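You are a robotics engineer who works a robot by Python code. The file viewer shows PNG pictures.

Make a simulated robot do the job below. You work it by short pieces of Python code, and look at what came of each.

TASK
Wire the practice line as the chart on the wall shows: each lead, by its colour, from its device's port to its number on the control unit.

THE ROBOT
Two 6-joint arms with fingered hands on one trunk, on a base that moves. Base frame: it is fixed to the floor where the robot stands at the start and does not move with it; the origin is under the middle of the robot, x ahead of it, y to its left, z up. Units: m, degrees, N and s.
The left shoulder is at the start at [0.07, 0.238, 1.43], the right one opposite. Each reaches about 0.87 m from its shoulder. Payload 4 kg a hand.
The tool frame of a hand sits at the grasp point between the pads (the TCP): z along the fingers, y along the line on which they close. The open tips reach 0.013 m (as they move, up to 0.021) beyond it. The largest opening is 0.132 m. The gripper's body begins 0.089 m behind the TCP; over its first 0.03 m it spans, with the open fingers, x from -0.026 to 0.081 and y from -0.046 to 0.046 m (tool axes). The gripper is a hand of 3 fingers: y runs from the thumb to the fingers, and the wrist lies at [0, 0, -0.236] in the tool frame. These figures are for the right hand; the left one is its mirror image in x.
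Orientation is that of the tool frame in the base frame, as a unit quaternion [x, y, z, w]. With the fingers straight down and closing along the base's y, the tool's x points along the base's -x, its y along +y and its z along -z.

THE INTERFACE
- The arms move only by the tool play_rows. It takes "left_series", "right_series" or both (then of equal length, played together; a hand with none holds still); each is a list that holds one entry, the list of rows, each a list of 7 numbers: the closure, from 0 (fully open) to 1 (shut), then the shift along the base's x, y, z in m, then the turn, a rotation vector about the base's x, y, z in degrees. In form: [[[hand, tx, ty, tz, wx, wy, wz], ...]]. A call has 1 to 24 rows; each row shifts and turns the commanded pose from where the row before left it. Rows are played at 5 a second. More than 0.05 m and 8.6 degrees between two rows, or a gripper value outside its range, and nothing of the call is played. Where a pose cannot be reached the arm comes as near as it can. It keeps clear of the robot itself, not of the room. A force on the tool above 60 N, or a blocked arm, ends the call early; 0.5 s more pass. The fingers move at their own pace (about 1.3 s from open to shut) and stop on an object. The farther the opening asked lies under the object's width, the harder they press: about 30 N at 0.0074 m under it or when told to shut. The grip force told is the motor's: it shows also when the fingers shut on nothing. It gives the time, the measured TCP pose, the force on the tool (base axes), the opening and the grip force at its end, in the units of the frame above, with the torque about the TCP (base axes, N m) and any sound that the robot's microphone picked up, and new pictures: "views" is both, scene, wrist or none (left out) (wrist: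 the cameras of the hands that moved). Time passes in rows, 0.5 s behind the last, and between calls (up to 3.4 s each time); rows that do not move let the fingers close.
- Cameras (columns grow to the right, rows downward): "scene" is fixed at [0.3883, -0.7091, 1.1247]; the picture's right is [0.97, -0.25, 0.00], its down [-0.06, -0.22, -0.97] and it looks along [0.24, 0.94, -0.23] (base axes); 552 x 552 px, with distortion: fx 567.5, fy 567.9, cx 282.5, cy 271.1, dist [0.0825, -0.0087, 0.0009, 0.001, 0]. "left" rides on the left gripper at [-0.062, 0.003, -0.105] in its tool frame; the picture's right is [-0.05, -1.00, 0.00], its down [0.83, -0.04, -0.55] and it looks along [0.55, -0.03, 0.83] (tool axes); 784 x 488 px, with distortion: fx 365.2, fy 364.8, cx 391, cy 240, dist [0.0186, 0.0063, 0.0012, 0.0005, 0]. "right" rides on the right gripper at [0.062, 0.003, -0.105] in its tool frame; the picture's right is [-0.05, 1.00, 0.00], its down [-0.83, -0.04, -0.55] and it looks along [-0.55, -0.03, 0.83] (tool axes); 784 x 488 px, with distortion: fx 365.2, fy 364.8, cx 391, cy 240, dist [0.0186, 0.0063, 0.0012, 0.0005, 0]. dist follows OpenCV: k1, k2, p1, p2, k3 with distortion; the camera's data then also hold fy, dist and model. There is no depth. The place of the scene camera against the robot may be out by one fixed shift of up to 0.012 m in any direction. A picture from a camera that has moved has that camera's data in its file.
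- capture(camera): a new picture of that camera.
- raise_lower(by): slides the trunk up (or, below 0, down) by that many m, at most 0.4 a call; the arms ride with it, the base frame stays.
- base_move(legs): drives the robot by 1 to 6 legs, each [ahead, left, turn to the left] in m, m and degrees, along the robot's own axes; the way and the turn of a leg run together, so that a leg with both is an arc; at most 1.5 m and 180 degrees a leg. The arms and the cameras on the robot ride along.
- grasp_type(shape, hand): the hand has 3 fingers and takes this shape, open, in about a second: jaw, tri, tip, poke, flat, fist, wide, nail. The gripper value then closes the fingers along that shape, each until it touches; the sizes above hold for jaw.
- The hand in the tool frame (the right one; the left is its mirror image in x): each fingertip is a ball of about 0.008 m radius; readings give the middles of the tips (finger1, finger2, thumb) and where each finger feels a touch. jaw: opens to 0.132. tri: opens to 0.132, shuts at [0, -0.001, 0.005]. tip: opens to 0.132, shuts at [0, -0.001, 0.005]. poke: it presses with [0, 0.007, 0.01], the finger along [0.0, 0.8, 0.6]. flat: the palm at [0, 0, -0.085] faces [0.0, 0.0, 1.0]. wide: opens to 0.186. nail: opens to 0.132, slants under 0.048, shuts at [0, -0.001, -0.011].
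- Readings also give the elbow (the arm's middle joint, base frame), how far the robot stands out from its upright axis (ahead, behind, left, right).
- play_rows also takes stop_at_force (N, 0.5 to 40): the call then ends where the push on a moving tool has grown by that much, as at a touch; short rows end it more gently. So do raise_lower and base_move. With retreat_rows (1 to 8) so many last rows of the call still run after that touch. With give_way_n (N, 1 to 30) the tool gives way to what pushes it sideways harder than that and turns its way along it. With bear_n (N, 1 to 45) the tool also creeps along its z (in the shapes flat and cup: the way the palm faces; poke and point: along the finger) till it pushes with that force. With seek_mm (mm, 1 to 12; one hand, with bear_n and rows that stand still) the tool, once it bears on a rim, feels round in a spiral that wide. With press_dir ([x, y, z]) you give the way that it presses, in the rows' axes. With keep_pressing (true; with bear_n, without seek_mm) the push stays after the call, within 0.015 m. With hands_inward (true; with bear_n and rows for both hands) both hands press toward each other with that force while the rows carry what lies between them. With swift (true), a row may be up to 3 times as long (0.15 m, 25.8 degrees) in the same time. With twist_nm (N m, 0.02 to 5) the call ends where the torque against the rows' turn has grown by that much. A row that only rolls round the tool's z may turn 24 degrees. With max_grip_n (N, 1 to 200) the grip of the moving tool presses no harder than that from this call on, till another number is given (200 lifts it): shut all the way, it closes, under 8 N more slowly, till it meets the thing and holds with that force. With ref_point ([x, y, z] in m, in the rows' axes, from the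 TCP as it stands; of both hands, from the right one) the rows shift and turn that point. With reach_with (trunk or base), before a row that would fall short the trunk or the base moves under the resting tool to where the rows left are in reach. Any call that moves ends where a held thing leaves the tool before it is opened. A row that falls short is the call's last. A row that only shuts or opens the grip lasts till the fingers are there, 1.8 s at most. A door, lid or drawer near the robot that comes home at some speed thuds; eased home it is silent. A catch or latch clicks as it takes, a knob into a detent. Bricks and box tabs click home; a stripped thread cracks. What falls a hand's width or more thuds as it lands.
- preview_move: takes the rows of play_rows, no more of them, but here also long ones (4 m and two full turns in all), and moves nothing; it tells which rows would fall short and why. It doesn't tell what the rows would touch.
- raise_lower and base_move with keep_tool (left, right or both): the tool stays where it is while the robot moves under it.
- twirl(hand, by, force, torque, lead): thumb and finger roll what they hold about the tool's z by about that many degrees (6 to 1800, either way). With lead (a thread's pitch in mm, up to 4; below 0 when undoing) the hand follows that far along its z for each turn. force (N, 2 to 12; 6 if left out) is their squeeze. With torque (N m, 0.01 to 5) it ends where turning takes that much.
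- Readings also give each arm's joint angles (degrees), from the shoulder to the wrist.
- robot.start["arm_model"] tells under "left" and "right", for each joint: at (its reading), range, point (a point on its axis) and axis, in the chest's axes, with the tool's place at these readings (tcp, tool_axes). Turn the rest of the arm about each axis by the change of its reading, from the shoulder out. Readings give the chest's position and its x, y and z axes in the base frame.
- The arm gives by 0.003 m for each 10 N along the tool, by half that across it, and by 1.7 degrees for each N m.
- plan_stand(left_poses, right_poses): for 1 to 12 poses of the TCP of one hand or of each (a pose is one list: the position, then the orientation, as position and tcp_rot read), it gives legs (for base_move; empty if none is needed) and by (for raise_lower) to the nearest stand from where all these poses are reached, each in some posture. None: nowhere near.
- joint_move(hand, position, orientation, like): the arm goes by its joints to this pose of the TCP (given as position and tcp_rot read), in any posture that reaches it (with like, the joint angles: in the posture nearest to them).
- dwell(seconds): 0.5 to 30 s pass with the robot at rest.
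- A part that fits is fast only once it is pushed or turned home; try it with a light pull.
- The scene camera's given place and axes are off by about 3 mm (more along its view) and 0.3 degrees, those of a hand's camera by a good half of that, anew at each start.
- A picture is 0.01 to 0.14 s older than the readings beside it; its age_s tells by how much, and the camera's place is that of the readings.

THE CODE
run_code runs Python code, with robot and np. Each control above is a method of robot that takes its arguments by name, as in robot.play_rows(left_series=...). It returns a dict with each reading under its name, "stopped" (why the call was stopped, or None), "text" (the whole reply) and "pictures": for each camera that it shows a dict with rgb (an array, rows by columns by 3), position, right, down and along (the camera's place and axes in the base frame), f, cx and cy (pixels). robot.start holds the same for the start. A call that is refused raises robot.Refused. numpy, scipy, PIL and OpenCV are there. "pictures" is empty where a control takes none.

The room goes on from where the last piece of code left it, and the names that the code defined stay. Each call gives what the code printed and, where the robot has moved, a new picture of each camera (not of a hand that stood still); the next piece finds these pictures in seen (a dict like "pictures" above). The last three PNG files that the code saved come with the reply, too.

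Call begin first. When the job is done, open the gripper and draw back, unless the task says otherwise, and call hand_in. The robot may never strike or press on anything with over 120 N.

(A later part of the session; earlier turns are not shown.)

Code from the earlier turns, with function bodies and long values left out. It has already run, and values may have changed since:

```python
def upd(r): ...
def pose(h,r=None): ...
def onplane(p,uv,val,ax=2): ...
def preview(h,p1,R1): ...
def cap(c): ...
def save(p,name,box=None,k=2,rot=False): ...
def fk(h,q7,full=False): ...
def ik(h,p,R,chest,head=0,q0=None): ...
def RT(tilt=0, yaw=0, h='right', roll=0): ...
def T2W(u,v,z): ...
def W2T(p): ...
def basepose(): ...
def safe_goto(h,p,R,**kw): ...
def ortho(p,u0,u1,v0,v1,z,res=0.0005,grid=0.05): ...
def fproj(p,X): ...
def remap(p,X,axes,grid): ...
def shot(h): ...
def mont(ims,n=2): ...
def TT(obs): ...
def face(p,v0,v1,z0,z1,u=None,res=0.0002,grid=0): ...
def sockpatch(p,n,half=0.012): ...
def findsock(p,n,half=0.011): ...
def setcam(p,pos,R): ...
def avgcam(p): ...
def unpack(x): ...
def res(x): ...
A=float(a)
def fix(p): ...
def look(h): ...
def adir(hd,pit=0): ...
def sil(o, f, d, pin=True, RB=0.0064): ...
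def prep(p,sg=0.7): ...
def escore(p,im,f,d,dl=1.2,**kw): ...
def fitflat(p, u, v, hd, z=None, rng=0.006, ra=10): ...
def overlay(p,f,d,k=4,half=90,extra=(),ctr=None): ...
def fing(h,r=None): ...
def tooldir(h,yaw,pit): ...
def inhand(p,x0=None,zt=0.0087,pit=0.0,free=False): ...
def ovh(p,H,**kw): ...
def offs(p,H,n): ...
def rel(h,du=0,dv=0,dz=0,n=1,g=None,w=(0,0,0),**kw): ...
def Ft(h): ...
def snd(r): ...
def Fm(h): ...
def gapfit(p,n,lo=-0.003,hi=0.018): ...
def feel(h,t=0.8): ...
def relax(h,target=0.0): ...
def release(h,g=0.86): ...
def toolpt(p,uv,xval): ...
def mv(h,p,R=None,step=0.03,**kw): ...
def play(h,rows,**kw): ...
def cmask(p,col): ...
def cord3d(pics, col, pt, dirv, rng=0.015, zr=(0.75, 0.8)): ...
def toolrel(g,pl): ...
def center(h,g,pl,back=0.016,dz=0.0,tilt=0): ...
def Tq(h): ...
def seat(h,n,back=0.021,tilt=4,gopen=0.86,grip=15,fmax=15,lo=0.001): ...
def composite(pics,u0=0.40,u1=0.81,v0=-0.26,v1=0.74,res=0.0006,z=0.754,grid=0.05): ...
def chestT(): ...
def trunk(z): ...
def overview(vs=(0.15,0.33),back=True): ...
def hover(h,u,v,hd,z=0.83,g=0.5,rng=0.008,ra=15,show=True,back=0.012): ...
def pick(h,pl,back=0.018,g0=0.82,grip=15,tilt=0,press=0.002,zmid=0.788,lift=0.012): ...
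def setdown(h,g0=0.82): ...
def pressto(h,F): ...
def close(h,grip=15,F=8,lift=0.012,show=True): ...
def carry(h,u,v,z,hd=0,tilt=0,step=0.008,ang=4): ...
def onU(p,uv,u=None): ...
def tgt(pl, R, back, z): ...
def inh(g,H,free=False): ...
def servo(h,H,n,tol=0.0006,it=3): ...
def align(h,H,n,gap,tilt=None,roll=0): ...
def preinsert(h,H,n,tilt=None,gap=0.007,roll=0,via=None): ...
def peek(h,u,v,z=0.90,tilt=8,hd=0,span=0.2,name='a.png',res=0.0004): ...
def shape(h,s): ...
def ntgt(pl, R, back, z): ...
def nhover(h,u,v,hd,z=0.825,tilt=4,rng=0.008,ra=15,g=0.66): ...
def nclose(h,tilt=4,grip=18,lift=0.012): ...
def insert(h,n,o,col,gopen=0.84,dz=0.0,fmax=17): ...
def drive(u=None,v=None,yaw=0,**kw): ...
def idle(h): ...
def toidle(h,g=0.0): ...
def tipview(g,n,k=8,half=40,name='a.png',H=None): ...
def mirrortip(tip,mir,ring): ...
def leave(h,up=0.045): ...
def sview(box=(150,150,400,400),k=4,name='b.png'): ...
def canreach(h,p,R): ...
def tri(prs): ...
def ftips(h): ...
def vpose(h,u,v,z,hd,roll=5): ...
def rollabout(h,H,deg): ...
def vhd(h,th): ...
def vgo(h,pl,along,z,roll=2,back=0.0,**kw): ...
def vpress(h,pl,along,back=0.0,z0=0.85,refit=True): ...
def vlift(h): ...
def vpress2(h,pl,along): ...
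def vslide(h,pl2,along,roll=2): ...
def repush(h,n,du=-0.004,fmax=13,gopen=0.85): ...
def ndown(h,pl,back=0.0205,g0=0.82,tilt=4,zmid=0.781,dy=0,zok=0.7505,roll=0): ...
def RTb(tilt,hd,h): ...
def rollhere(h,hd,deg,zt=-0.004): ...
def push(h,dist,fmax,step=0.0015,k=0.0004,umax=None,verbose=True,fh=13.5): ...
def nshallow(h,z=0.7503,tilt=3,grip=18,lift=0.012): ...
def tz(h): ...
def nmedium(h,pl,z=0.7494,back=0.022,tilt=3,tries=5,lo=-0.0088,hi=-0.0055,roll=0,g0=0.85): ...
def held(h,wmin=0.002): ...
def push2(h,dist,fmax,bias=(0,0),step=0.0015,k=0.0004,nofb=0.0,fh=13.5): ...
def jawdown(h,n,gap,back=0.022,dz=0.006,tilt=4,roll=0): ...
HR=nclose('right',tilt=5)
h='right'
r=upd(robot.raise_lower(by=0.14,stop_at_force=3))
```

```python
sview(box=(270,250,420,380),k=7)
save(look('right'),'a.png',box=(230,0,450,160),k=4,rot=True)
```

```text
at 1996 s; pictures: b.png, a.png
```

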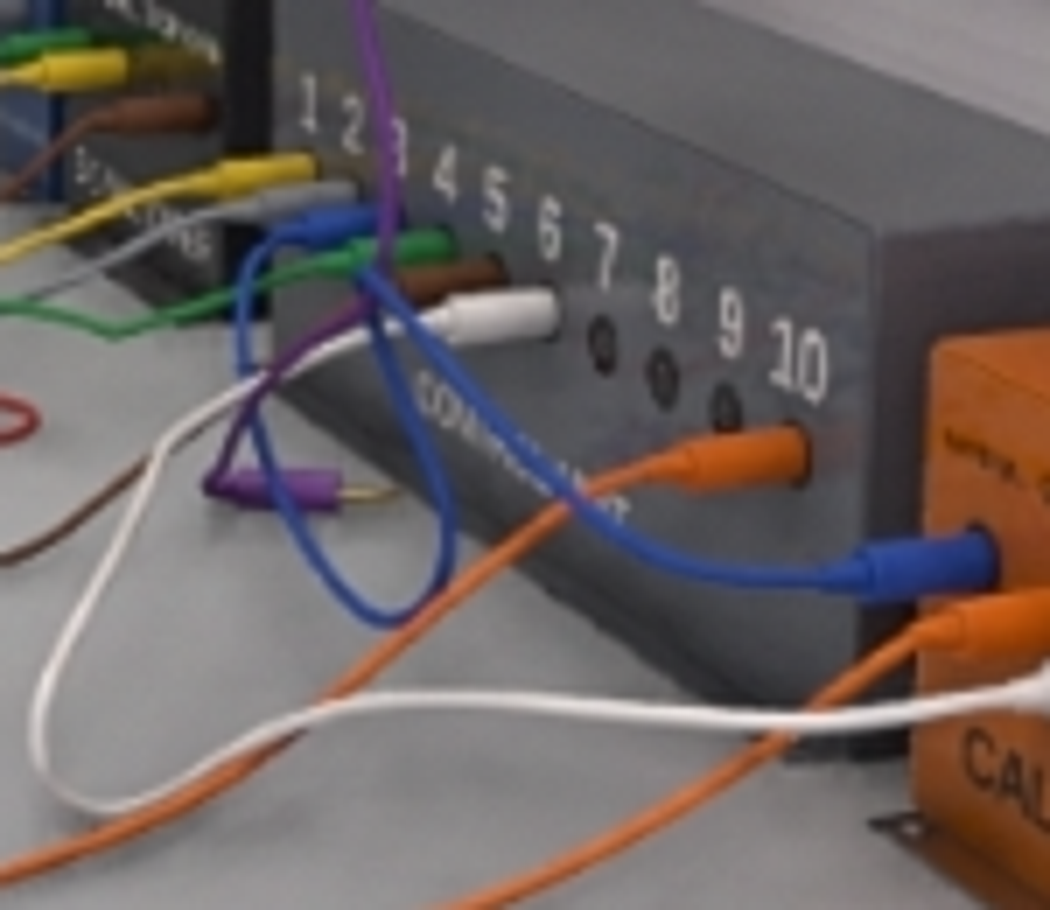

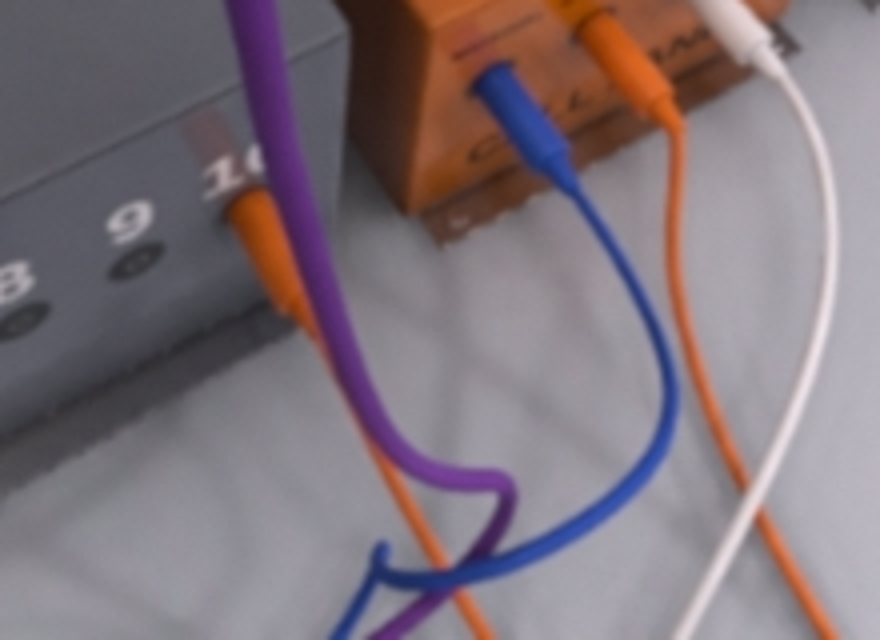

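```python
r=mv(h,T2W(0.72,0.125,1.22),RT(32,A-10,h),step=0.006,ang=3,stop_at_force=3);held(h);print(Ft(h))
sview(box=(250,150,450,380),k=4.5)
```

```text
[-0.3  0.   0.2]
at 2001 s; pictures: scene, right, b.png
```

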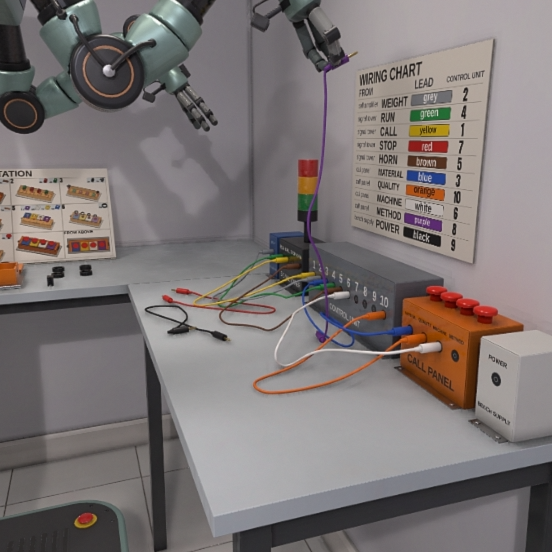

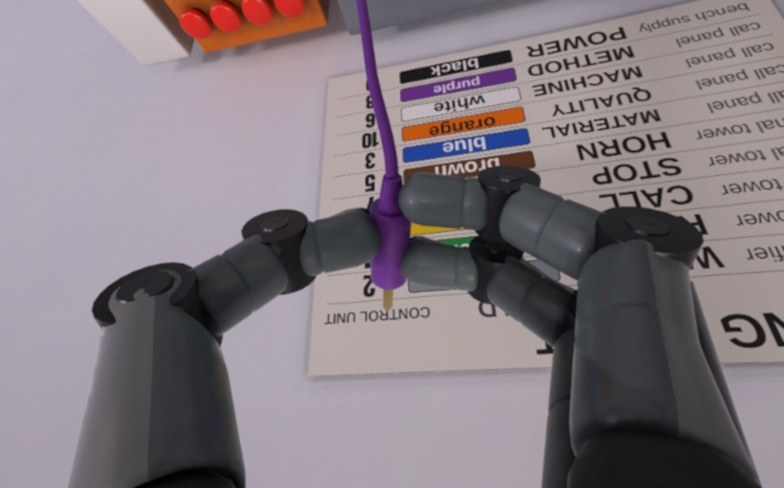

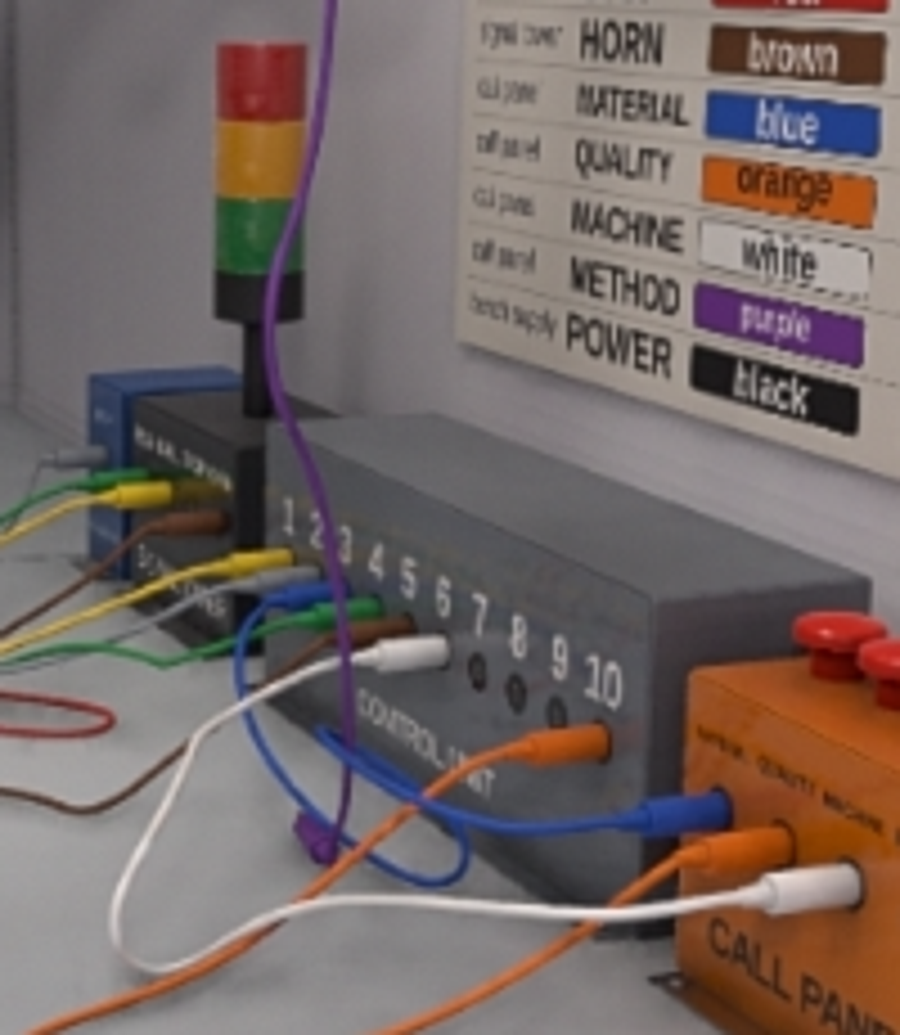

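```python
r=mv(h,T2W(0.72,0.115,1.30),RT(48,A-3,h),step=0.006,ang=3,stop_at_force=3);held(h);print(Ft(h))
sview(box=(250,180,450,380),k=4.5,name='a.png')
r=mv(h,T2W(0.72,0.11,1.36),RT(58,A,h),step=0.006,ang=3,stop_at_force=3);held(h);print(Ft(h))
sview(box=(250,180,450,380),k=4.5)
```

```text
[-0.3 -0.5 -0.3]
[ 0.4  0.2 -0.6]
at 2008 s; pictures: scene, right, a.png, b.png
```

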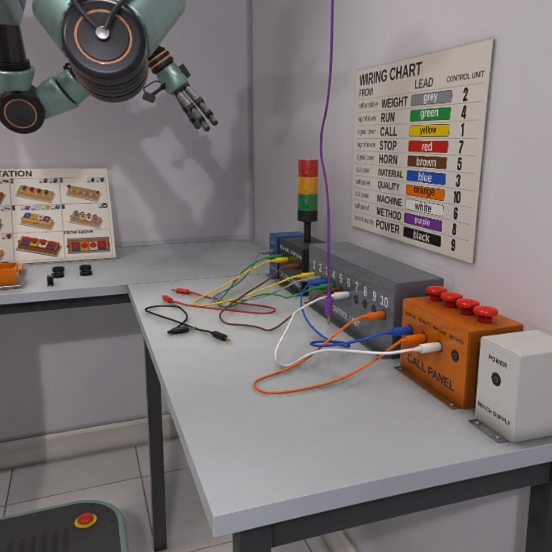

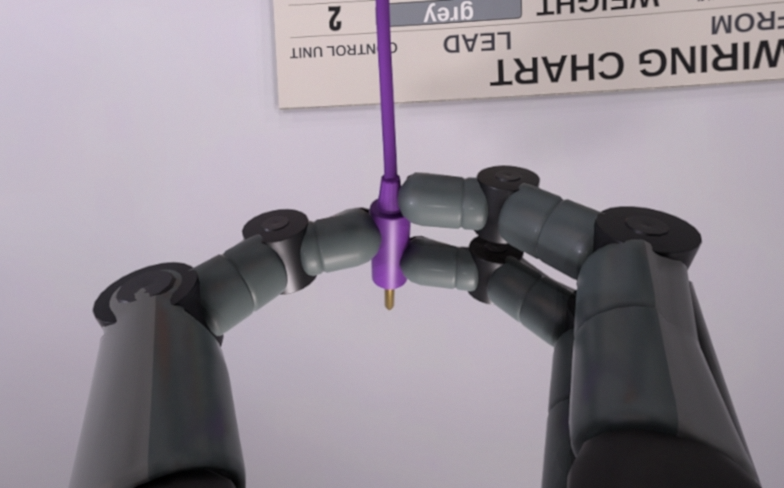

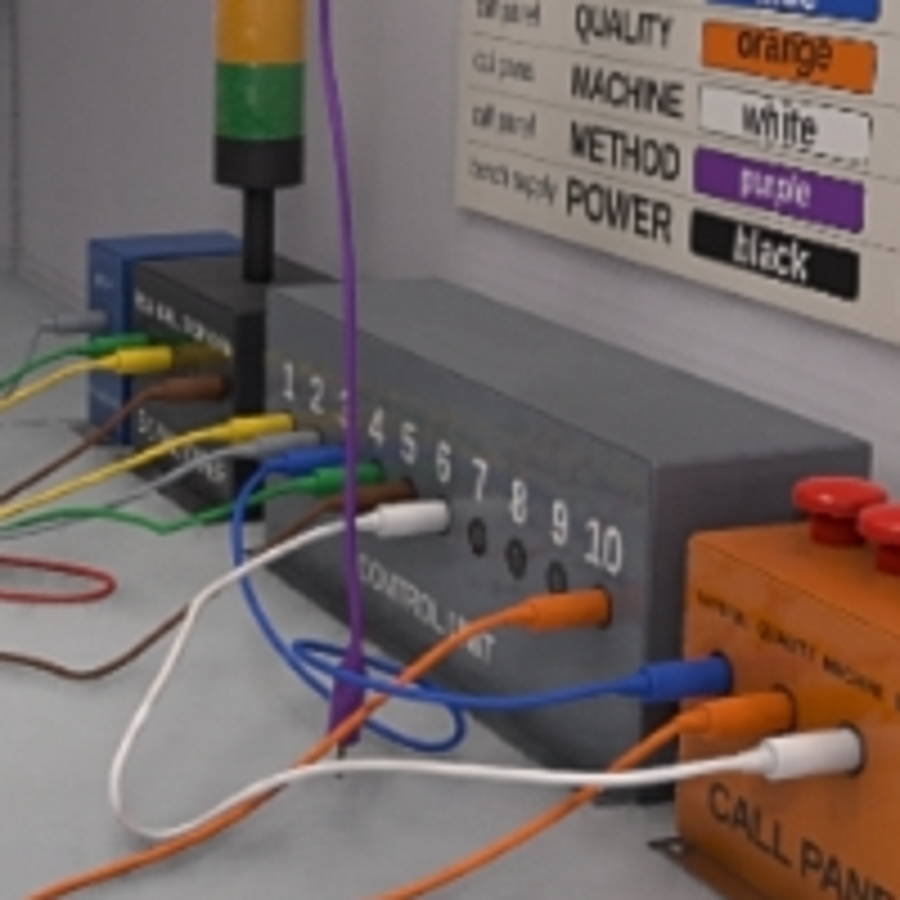

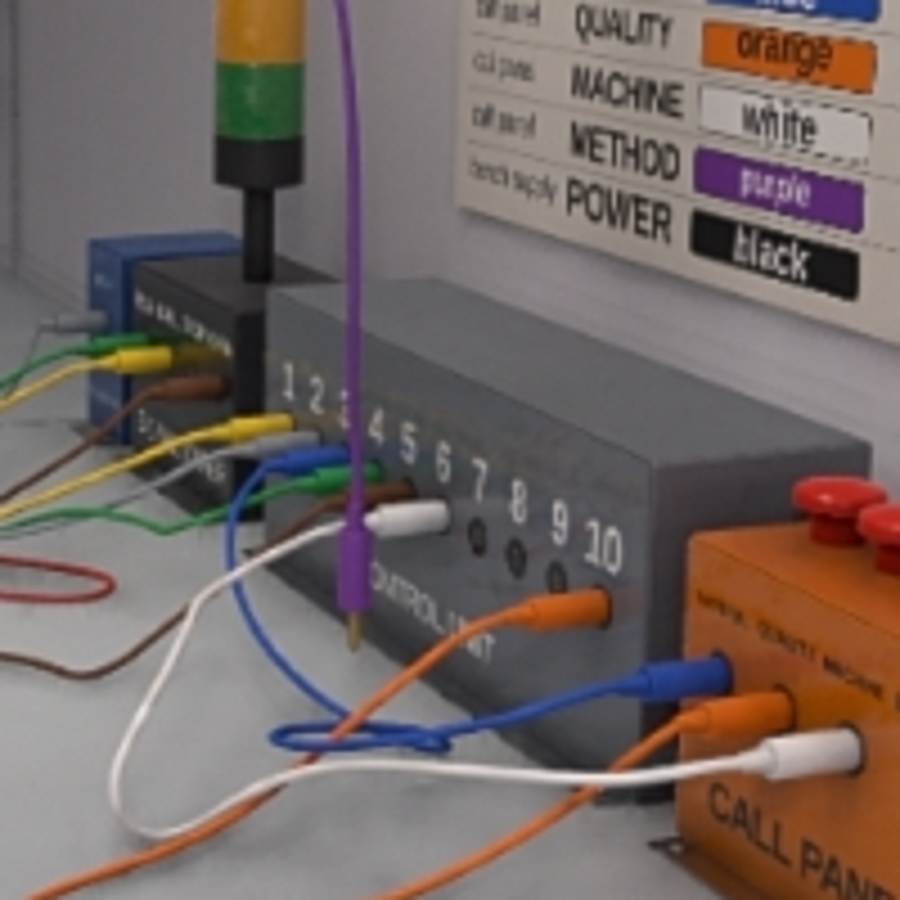

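```python
sc=cap('scene')
for q in [(255,388),(275,360),(232,345)]: print(q,W2T(onplane(sc,q,0.753)))
mv(h,T2W(0.715,0.105,1.385),RT(60,A,h),step=0.006,ang=3,stop_at_force=3);held(h)
drive(u=0.06,stop_at_force=15);held(h)
drive(v=0.11,stop_at_force=15);held(h);print(W2T(pose(h)[0]),Ft(h))
upd(robot.dwell(seconds=1.5))
sview(box=(150,200,552,552),k=2.5)
```

```text
(255, 388) [0.5489 0.0234 0.753 ]
(275, 360) [0.6135 0.1174 0.753 ]
(232, 345) [0.5629 0.2119 0.753 ]
base [0.0602 0.3912] 0.2 None
base [0.0614 0.1024] 0.2 None
[ 0.6371 -0.1753  1.3852] [-0.5  1.1 -0.7]
at 2022 s; pictures: scene, right, left, b.png
```

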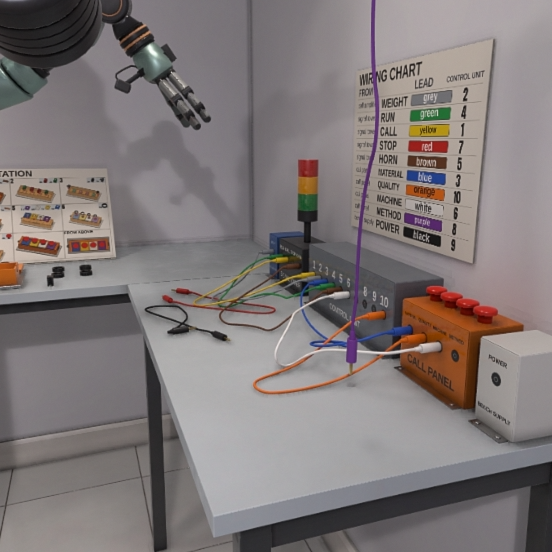

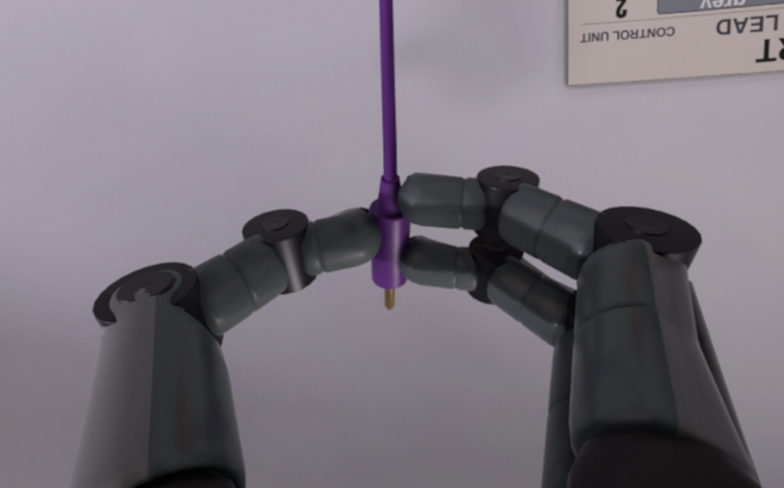

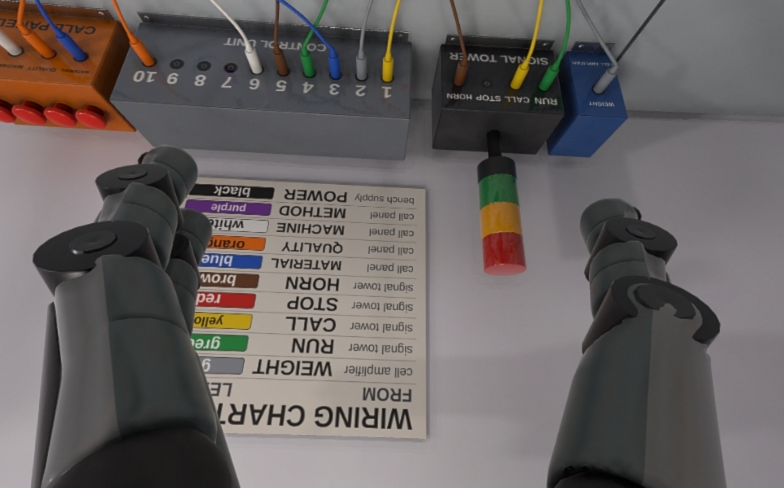

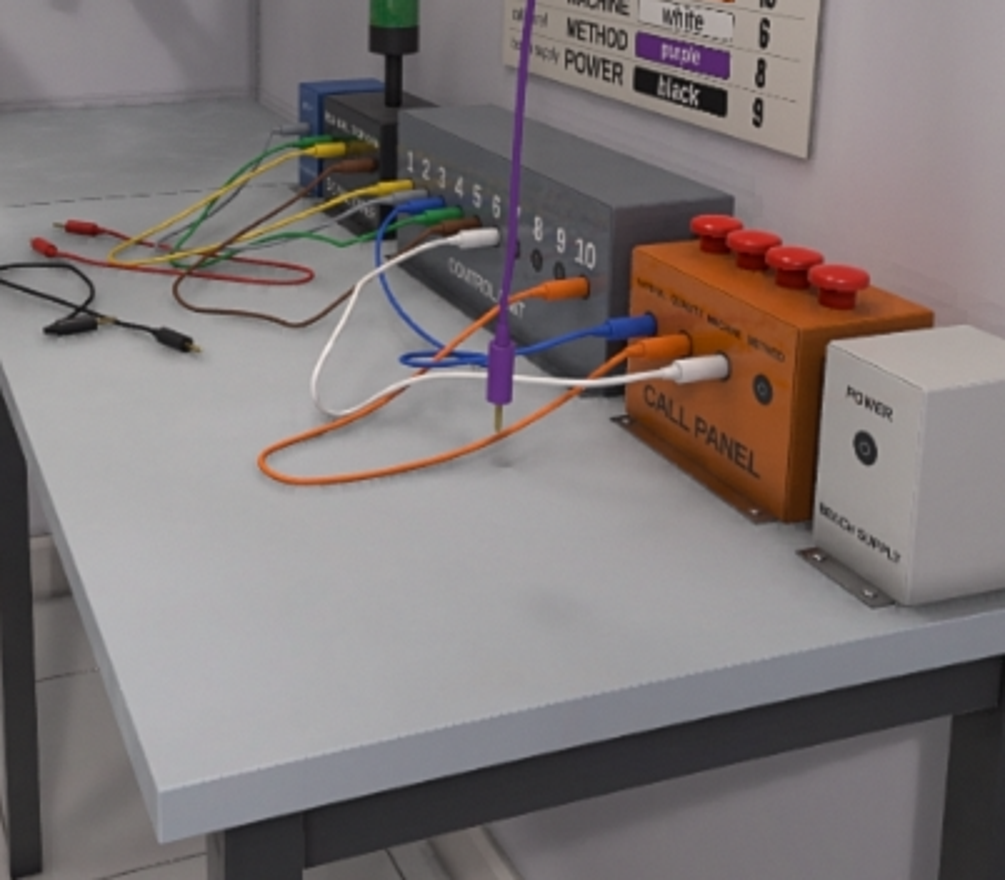

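```python
r=mv(h,T2W(0.645,-0.168,1.305),RT(55,A,h),step=0.008,ang=3,stop_at_force=3);held(h)
upd(robot.dwell(seconds=1.0));sview(box=(250,300,450,500),k=3,name='a.png')
r=mv(h,T2W(0.615,-0.168,1.275),RT(50,A,h),step=0.006,ang=3,stop_at_force=3);held(h)
r=mv(h,T2W(0.575,-0.168,1.235),RT(42,A,h),step=0.006,ang=3,stop_at_force=3);held(h)
sview(box=(150,200,552,552),k=2.5)
```

```text
at 2034 s; pictures: scene, right, a.png, b.png
```

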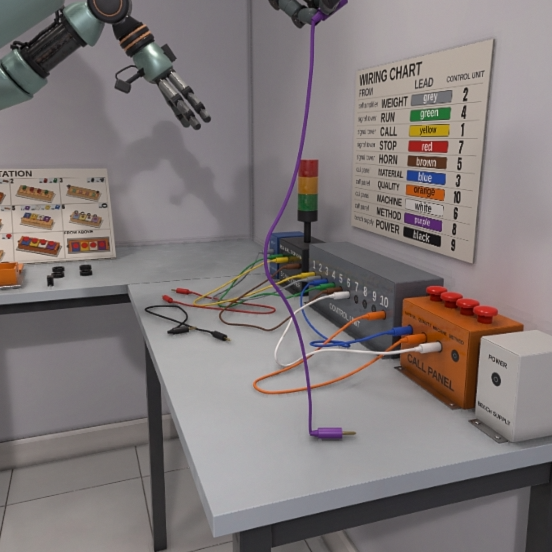

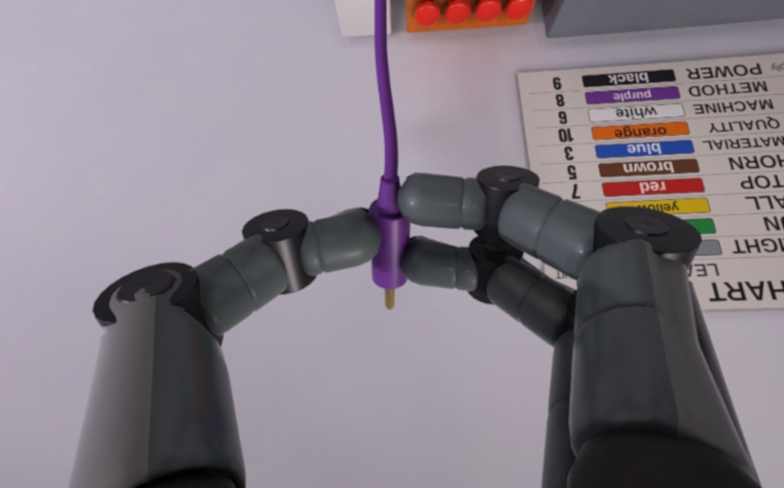

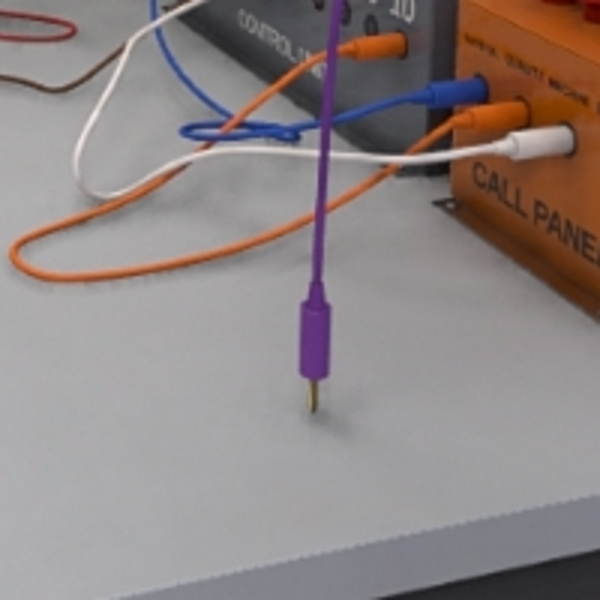

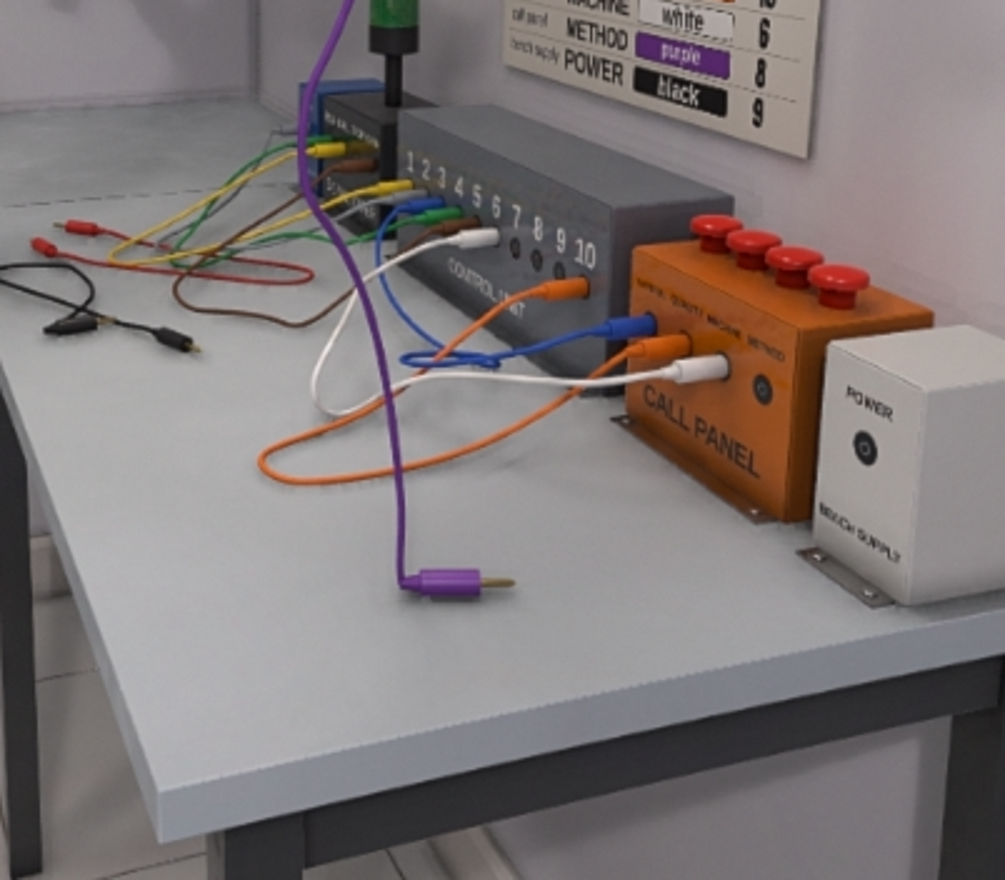

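```python
r=mv(h,T2W(0.56,-0.15,1.20),RT(32,A,h),step=0.008,ang=3,stop_at_force=3);held(h)
r=upd(robot.raise_lower(by=-0.08,stop_at_force=4));held(h);print(r['stopped'],W2T(pose(h)[0]))
sview(box=(150,200,552,552),k=2,name='a.png')
r=mv(h,T2W(0.57,-0.105,1.08),RT(20,A,h),step=0.008,ang=3,stop_at_force=3);held(h)
sview(box=(150,200,552,552),k=2)
```

```text
None [ 0.5602 -0.1496  1.1206]
at 2047 s; pictures: scene, right, left, a.png, b.png
```

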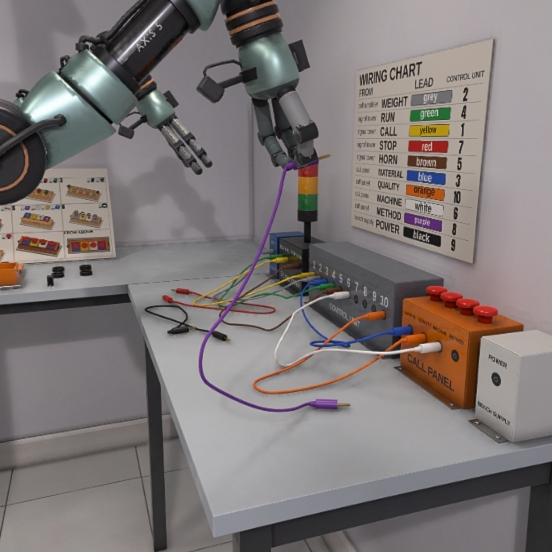

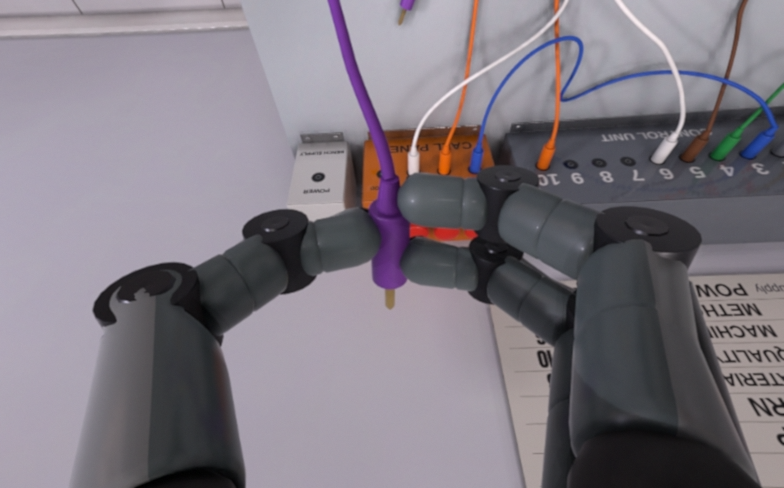

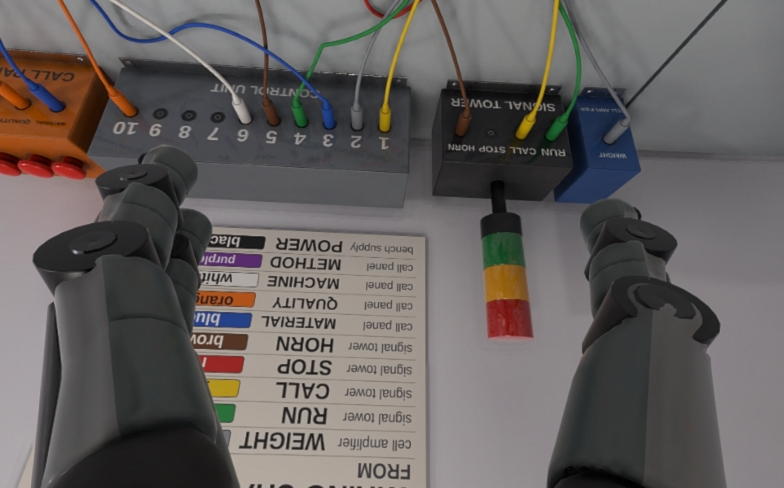

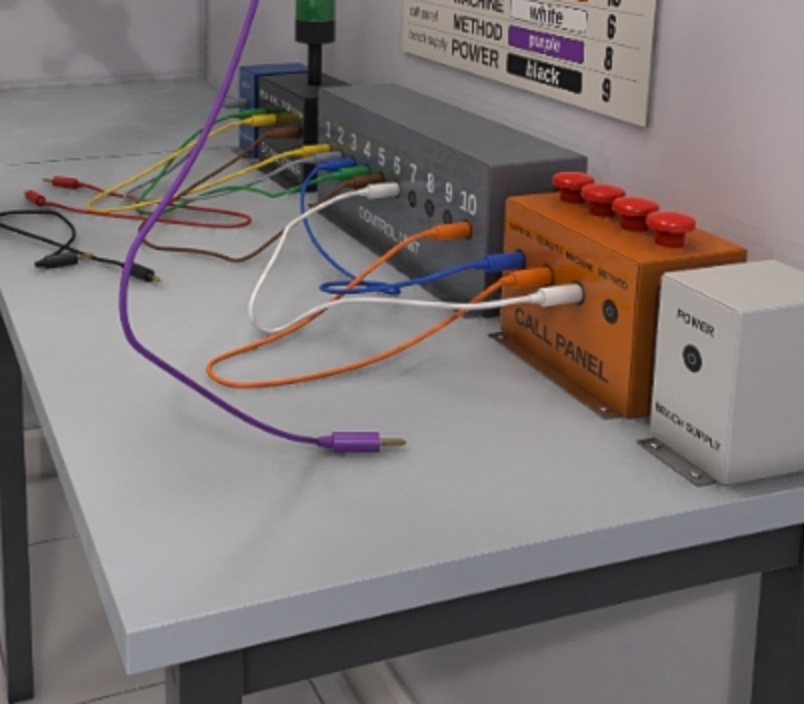

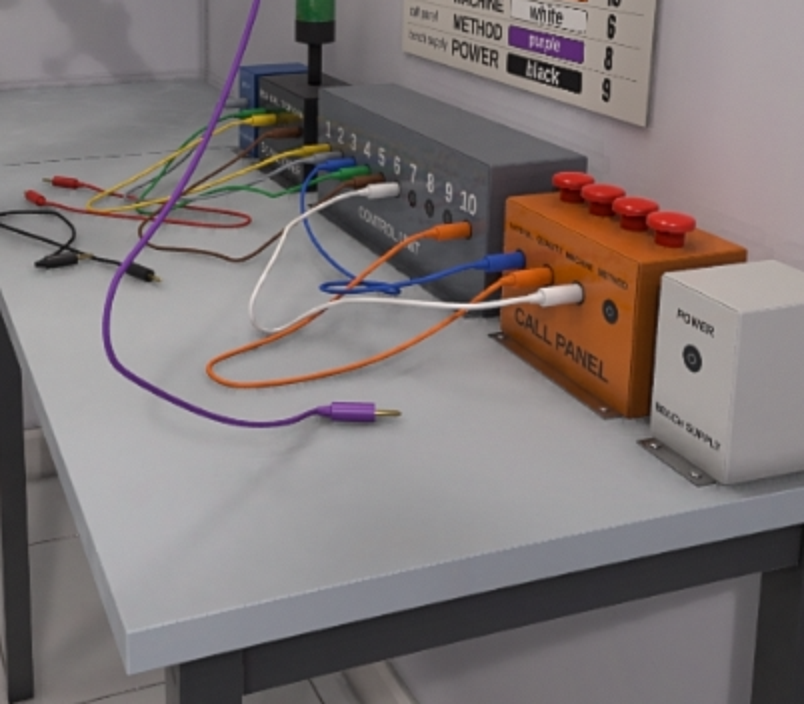

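```python
r=upd(robot.raise_lower(by=-0.078,stop_at_force=4));held(h);print(r['stopped'],W2T(pose(h)[0]),chestT())
r=mv(h,T2W(0.60,-0.11,0.93),RT(10,A,h),step=0.008,ang=3,stop_at_force=3);held(h)
sview(box=(150,200,552,552),k=2,name='a.png')
r=mv(h,T2W(0.61,-0.135,0.87),RT(6,A,h),step=0.008,ang=3,stop_at_force=3);held(h)
sview(box=(150,200,552,552),k=2)
```

```text
None [ 0.5702 -0.1041  1.0021] [0.064  0.1059 1.3215]
at 2064 s; pictures: scene, right, left, a.png, b.png
```

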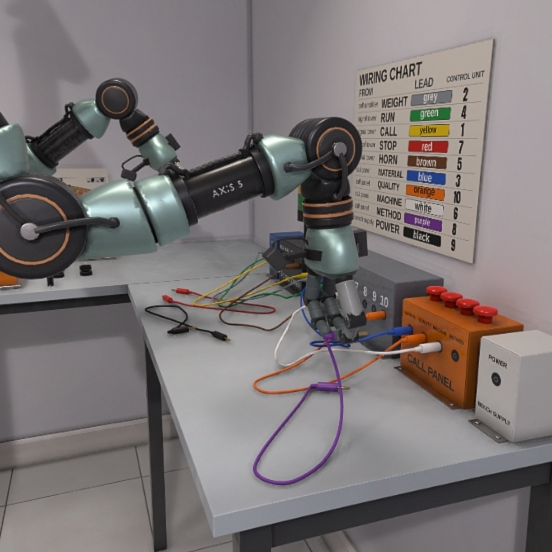

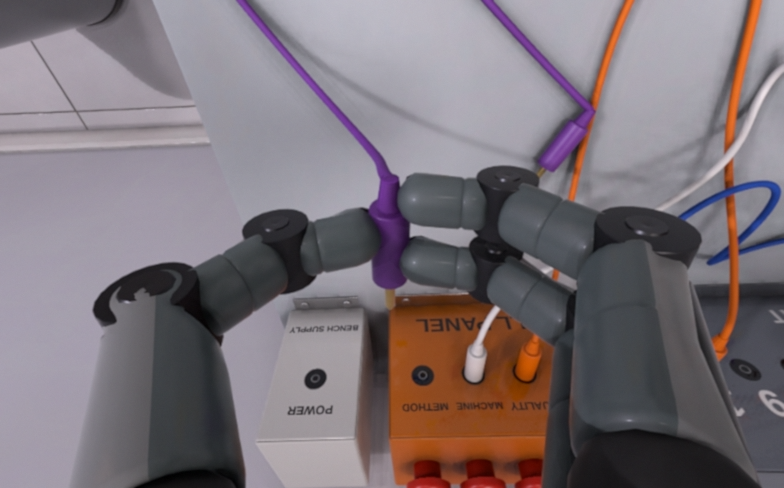

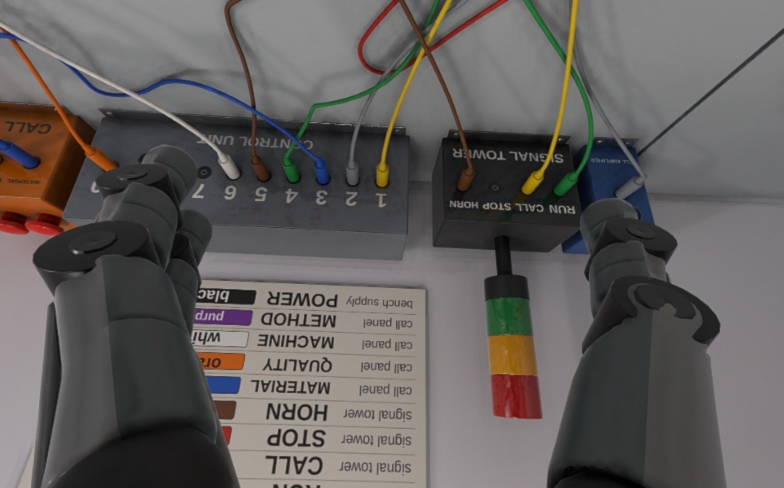

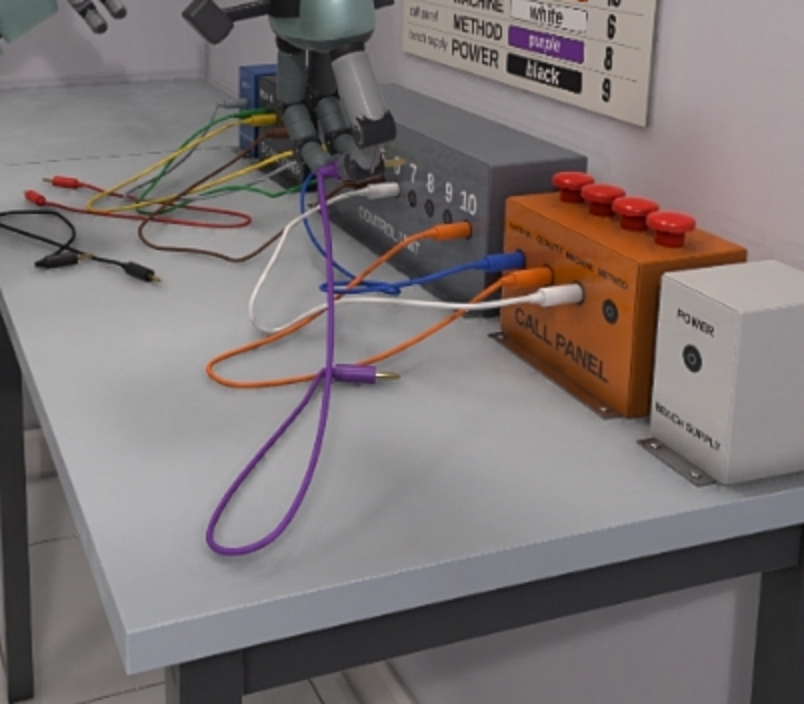

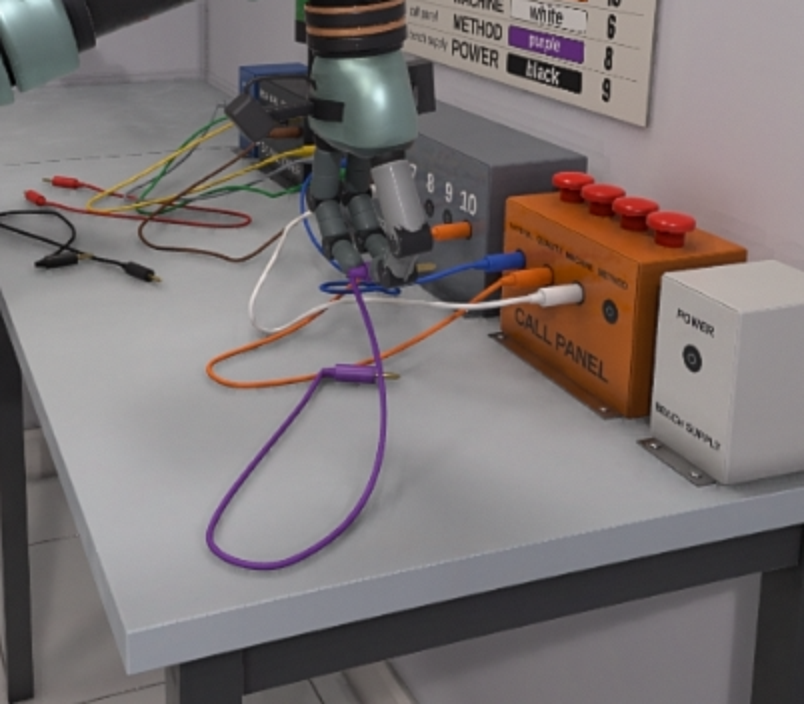

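```python
drive(u=0.16,v=0.12,keep_tool='right');held(h);fing(h);print(chestT(),W2T(pose(h)[0]))
carry(h,0.70,-0.125,0.835,0,5)
g=look(h);HR=inh(g,HR);Hf=inh(g,HR,True);print(HR['x'],HR['sc'],Hf['x'],Hf['sc'])
HR,o=preinsert(h,HR,'METHOD',tilt=5,gap=0.007,roll=7)
g=look(h);tipview(g,'METHOD',H=HR,name='b.png');save(g,'c.png',k=1.3,rot=True)
```

```text
base [0.1559 0.1221] 0.2 None
  w 0.0046 gf 17.8 tips [[0.0116, 0.0098, -0.0104], [-0.0119, 0.0089, -0.0101], [-0.0001, -0.0124, -0.011]] touch [[0.007, 0.0055, -0.0055], [-0.0124, 0.0038, -0.0064], [-0.0024, -0.007, -0.0073]]
[0.1592 0.124  1.3208] [ 0.6082 -0.1354  0.87  ]
  carry [ 0.2 -0.9  0.5] 0.0046;[20.3398 -1.373  -3.1329] 0.3405560949559056 [23.9616 -1.6149 -3.1472 -3.3134 -2.7245] 0.36850447179117735
socket-tip mm (u,v,z) [ 6.99  0.33 -0.36] ring [0.93 0.48 0.86] yaw 0.3 pitch 0.4
[19.1088 -1.1922 -2.7488] 0.36 free [23.1588 -1.4225 -2.7043 -5.1546 -6.0683] 0.38 [-0.3 -0.5 -0.1]
  w 0.0046 gf 17.8 tips [[0.0116, 0.0098, -0.0104], [-0.0119, 0.0089, -0.0101], [-0.0001, -0.0124, -0.011]] touch [[0.0059, 0.0049, -0.0051], [-0.0115, 0.0042, -0.0073], [-0.002, -0.0079, -0.0071]]
at 2073 s; pictures: scene, right, left, a.png, b.png, c.png
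```

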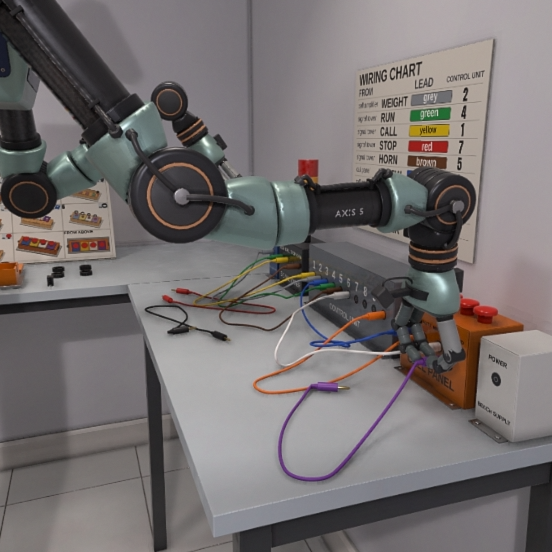

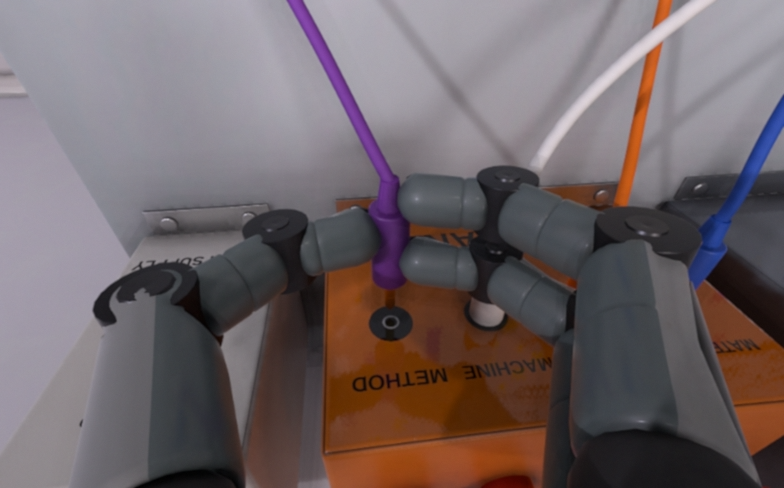

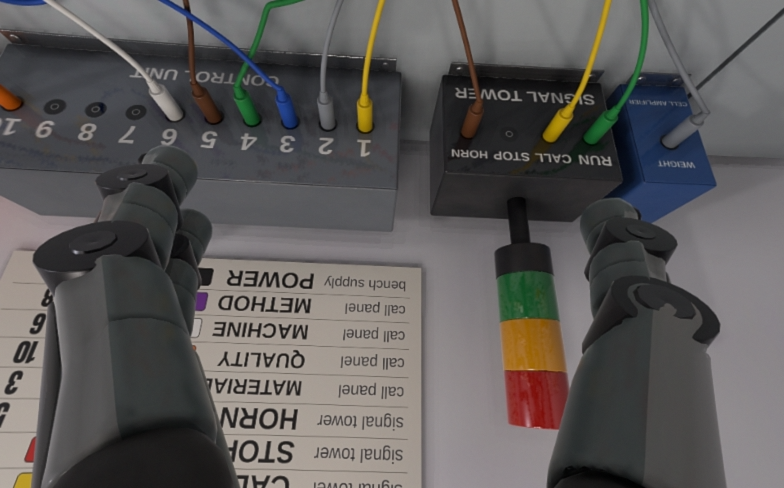

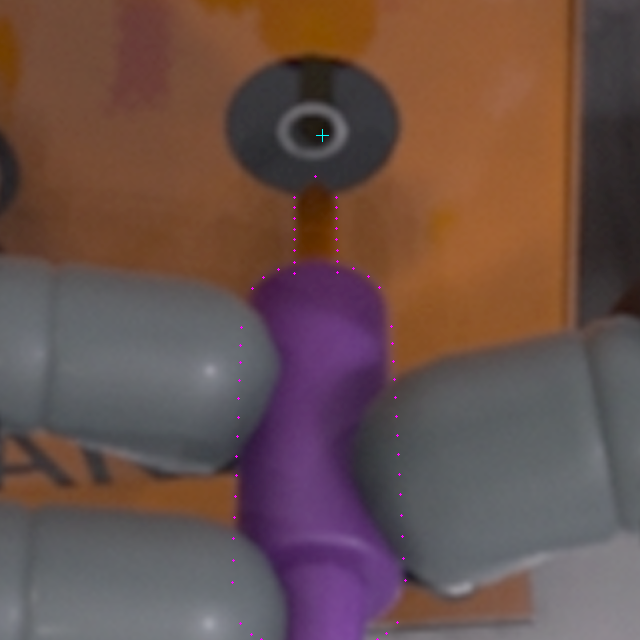

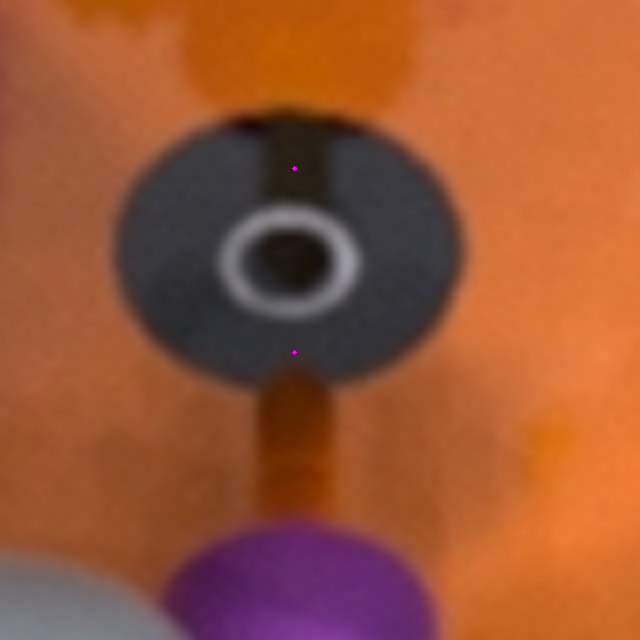

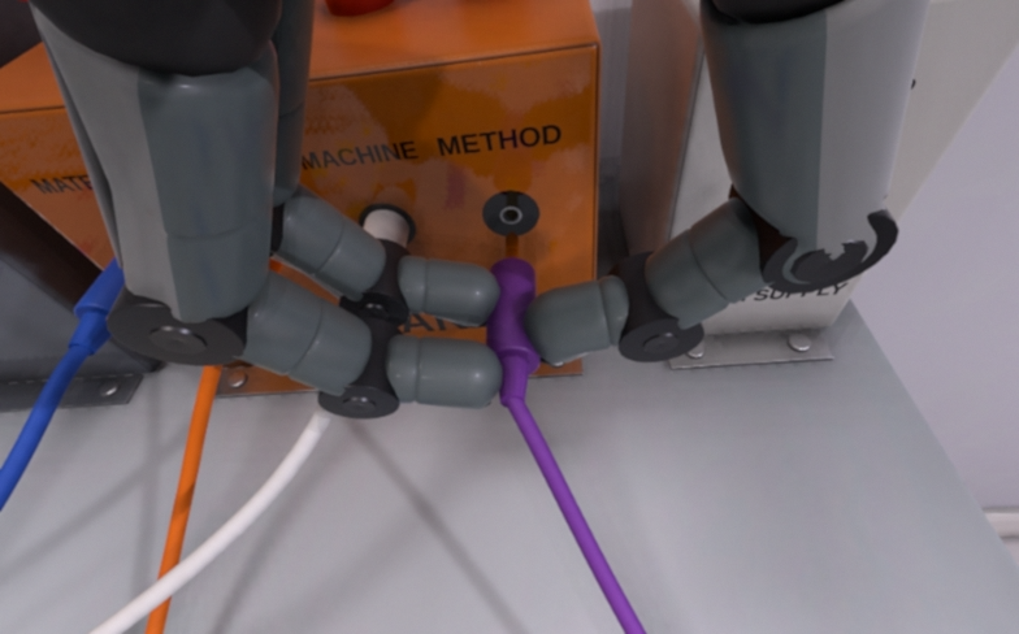

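```python
HR['zt']=-0.0052;HR['pit']=-5.5
g=look(h);HR=inh(g,HR);print(HR['x'],HR['sc'])
HR,o=preinsert(h,HR,'METHOD',tilt=5.5,gap=0.008,roll=6)
g=look(h);tipview(g,'METHOD',H=HR,name='b.png');print(Fm(h),Tq(h))
```

```text
[22.9277 -1.3843 -2.7499] 0.3778173331841606
socket-tip mm (u,v,z) [6.18 0.92 0.73] ring [0.29 0.32 0.9 ] yaw -0.1 pitch 0.2
socket-tip mm (u,v,z) [6.62 0.35 0.53] ring [ 0.19 -0.07  0.93] yaw -0.2 pitch 0.2
[22.8579 -1.3449 -2.7948] 0.38 free [24.2822 -1.5136 -2.6715 -3.563  -5.225 ] 0.38 [-0.4 -0.3  0.1]
  w 0.0046 gf 18.0 tips [[0.0116, 0.0098, -0.0104], [-0.0119, 0.0089, -0.0101], [-0.0001, -0.0124, -0.011]] touch [[0.007, 0.005, -0.0062], [-0.012, 0.0037, -0.0075], [-0.0018, -0.0069, -0.0073]]
[-0.4 -0.3  0.1] [-0.   -0.02  0.  ]
at 2076 s; pictures: scene, right, a.png, b.png
```

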